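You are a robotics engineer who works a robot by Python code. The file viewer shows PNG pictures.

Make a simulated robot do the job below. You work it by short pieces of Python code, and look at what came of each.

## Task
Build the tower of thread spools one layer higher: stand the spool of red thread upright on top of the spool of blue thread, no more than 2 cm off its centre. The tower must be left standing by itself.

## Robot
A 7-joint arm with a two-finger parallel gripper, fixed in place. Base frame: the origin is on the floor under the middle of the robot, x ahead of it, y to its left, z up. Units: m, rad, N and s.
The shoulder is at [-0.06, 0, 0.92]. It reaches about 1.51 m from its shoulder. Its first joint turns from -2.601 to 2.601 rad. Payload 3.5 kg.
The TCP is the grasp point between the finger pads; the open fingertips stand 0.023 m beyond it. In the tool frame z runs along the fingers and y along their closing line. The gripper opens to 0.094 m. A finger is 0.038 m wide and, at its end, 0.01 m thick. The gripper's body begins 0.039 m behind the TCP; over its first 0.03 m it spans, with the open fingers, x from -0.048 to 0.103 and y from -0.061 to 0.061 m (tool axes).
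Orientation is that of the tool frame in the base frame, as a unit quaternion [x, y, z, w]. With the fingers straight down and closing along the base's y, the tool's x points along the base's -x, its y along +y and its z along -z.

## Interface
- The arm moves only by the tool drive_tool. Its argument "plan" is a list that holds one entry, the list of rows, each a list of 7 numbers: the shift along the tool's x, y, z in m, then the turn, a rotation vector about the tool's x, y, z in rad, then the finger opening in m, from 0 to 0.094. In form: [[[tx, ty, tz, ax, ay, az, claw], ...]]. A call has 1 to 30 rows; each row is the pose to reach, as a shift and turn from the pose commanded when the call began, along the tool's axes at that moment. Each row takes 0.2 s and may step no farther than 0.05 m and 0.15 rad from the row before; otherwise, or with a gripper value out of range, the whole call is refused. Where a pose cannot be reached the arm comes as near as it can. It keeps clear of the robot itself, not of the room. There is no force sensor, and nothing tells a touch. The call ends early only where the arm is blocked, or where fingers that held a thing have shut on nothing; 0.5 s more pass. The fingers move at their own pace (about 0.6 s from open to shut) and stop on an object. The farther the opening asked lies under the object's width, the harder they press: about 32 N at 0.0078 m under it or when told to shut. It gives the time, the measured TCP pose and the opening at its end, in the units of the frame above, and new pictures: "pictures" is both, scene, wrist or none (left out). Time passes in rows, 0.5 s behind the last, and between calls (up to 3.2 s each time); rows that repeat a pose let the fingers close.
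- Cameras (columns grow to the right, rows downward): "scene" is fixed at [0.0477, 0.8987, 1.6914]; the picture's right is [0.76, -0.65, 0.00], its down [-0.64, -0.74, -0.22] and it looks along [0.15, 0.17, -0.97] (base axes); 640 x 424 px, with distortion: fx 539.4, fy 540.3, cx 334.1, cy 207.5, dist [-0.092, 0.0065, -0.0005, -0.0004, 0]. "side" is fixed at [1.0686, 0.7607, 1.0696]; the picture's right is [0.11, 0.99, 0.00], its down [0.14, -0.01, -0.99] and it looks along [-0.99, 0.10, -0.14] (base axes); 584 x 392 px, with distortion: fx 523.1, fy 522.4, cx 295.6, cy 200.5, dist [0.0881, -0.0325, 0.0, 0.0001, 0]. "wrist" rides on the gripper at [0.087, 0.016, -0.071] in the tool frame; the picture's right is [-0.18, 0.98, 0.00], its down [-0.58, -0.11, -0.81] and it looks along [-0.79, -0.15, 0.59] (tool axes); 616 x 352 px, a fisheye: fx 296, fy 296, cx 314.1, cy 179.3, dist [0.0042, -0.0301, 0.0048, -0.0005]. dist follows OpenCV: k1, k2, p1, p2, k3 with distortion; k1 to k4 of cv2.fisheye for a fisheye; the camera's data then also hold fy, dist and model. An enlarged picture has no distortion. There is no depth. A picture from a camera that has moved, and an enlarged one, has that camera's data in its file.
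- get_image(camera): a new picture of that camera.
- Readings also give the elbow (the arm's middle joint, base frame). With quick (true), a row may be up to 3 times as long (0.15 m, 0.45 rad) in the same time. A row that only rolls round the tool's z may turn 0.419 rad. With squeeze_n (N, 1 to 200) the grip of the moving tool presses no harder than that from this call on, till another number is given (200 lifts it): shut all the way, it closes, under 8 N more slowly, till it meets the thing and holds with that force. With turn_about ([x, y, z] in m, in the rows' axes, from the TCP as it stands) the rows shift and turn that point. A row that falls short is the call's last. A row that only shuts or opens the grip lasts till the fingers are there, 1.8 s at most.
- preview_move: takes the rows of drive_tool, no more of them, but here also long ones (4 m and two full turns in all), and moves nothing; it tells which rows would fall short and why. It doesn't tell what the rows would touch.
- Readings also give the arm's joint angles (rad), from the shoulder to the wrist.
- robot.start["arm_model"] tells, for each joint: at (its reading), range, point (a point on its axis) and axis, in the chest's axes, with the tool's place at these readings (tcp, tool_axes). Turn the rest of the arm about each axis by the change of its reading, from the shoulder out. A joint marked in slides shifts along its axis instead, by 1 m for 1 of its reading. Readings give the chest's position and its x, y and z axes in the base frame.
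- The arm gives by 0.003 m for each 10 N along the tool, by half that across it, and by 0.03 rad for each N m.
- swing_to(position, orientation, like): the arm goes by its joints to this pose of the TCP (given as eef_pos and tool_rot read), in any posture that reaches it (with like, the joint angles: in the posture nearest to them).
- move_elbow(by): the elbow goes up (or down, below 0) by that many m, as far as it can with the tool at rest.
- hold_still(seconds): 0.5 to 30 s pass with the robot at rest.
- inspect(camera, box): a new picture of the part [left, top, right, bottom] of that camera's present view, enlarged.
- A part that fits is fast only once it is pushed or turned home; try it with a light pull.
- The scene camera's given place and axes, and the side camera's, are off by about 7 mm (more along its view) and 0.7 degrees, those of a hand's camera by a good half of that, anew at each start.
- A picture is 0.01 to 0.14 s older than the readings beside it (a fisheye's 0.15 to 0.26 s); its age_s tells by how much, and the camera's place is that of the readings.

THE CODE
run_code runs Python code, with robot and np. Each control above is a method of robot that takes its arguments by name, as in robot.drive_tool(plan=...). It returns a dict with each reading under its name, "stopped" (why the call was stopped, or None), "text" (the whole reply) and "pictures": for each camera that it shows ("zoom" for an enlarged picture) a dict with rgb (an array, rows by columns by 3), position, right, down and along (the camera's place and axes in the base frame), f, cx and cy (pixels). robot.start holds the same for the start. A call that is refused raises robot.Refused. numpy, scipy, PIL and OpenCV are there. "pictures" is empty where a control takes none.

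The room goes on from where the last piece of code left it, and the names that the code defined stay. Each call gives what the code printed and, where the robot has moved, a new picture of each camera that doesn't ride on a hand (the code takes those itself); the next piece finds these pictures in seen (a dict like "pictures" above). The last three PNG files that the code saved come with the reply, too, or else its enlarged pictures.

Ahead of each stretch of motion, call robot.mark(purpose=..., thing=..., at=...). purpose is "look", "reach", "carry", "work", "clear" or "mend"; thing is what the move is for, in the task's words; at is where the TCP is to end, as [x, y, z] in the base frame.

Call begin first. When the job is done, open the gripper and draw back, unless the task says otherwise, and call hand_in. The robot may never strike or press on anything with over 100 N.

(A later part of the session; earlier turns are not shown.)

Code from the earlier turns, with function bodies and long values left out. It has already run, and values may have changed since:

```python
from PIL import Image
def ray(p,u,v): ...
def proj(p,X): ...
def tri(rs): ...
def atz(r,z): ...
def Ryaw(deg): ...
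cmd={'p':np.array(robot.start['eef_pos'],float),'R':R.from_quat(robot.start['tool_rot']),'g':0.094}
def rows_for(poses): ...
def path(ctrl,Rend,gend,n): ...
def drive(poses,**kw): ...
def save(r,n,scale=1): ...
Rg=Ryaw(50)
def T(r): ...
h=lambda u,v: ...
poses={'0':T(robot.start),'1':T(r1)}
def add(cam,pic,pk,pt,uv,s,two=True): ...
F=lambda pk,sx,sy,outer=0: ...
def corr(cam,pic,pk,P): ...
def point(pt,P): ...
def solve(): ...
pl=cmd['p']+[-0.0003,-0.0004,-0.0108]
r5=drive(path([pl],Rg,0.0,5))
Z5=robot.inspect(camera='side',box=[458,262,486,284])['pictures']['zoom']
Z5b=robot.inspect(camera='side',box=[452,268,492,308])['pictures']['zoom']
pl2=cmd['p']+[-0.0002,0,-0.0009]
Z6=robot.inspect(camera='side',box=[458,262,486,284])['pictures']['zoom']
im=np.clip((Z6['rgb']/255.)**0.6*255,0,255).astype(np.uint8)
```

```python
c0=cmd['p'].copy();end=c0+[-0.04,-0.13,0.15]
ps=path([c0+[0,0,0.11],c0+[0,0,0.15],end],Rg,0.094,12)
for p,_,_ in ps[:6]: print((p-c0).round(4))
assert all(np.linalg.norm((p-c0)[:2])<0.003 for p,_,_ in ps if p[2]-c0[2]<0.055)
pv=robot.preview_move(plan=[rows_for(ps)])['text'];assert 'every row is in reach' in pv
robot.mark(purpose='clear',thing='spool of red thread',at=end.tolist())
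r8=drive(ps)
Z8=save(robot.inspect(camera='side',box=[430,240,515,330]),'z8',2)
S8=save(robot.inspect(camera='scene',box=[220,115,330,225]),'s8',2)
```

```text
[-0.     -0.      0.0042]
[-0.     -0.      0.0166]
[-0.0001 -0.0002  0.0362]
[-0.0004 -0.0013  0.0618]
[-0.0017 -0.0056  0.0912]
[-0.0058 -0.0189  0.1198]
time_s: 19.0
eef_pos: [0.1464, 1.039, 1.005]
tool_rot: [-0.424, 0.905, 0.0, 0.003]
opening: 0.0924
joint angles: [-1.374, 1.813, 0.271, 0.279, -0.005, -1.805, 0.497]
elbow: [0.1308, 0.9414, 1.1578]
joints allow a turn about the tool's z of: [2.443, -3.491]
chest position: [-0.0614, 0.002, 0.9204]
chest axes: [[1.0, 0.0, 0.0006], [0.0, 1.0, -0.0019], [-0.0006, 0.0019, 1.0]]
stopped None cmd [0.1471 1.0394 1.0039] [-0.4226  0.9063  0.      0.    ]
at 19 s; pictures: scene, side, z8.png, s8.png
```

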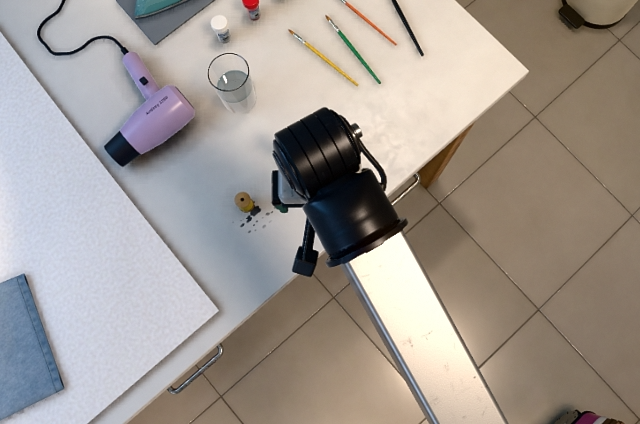

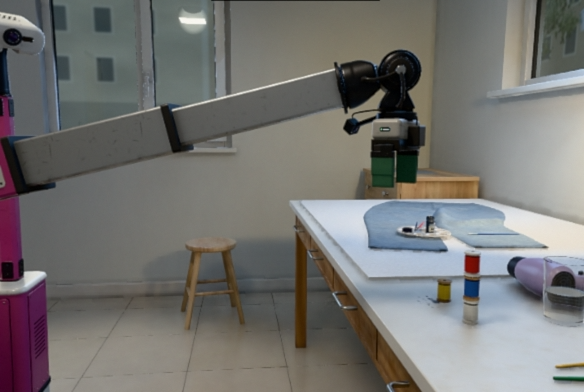

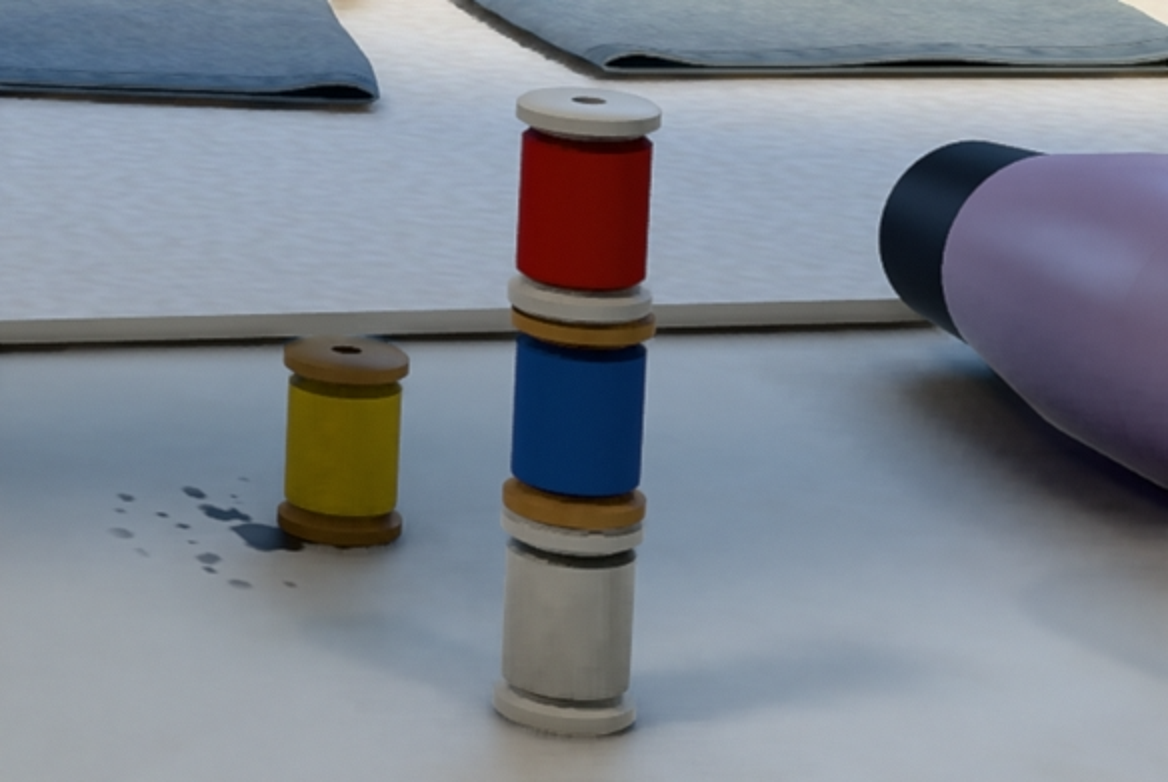

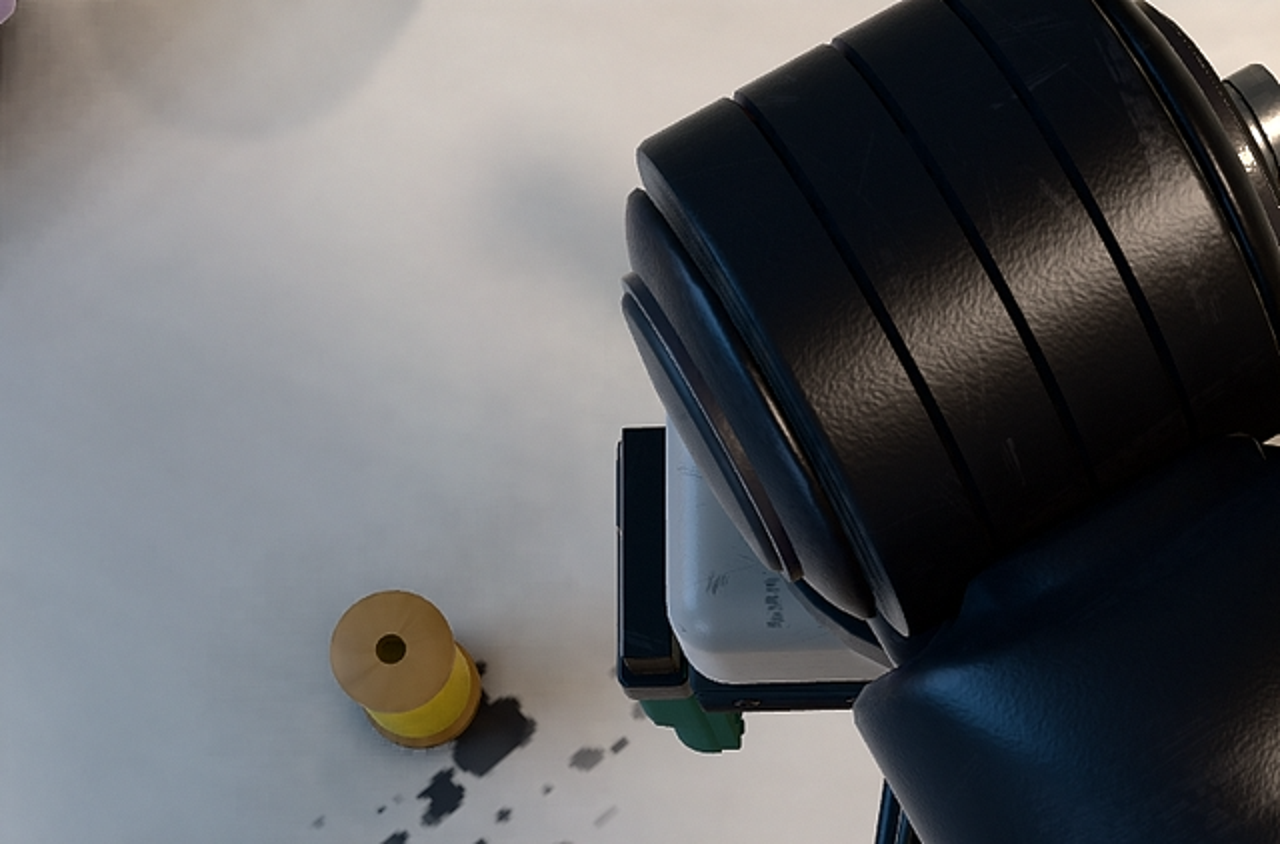

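Request:
hand_in()

```text
Handed in.
```

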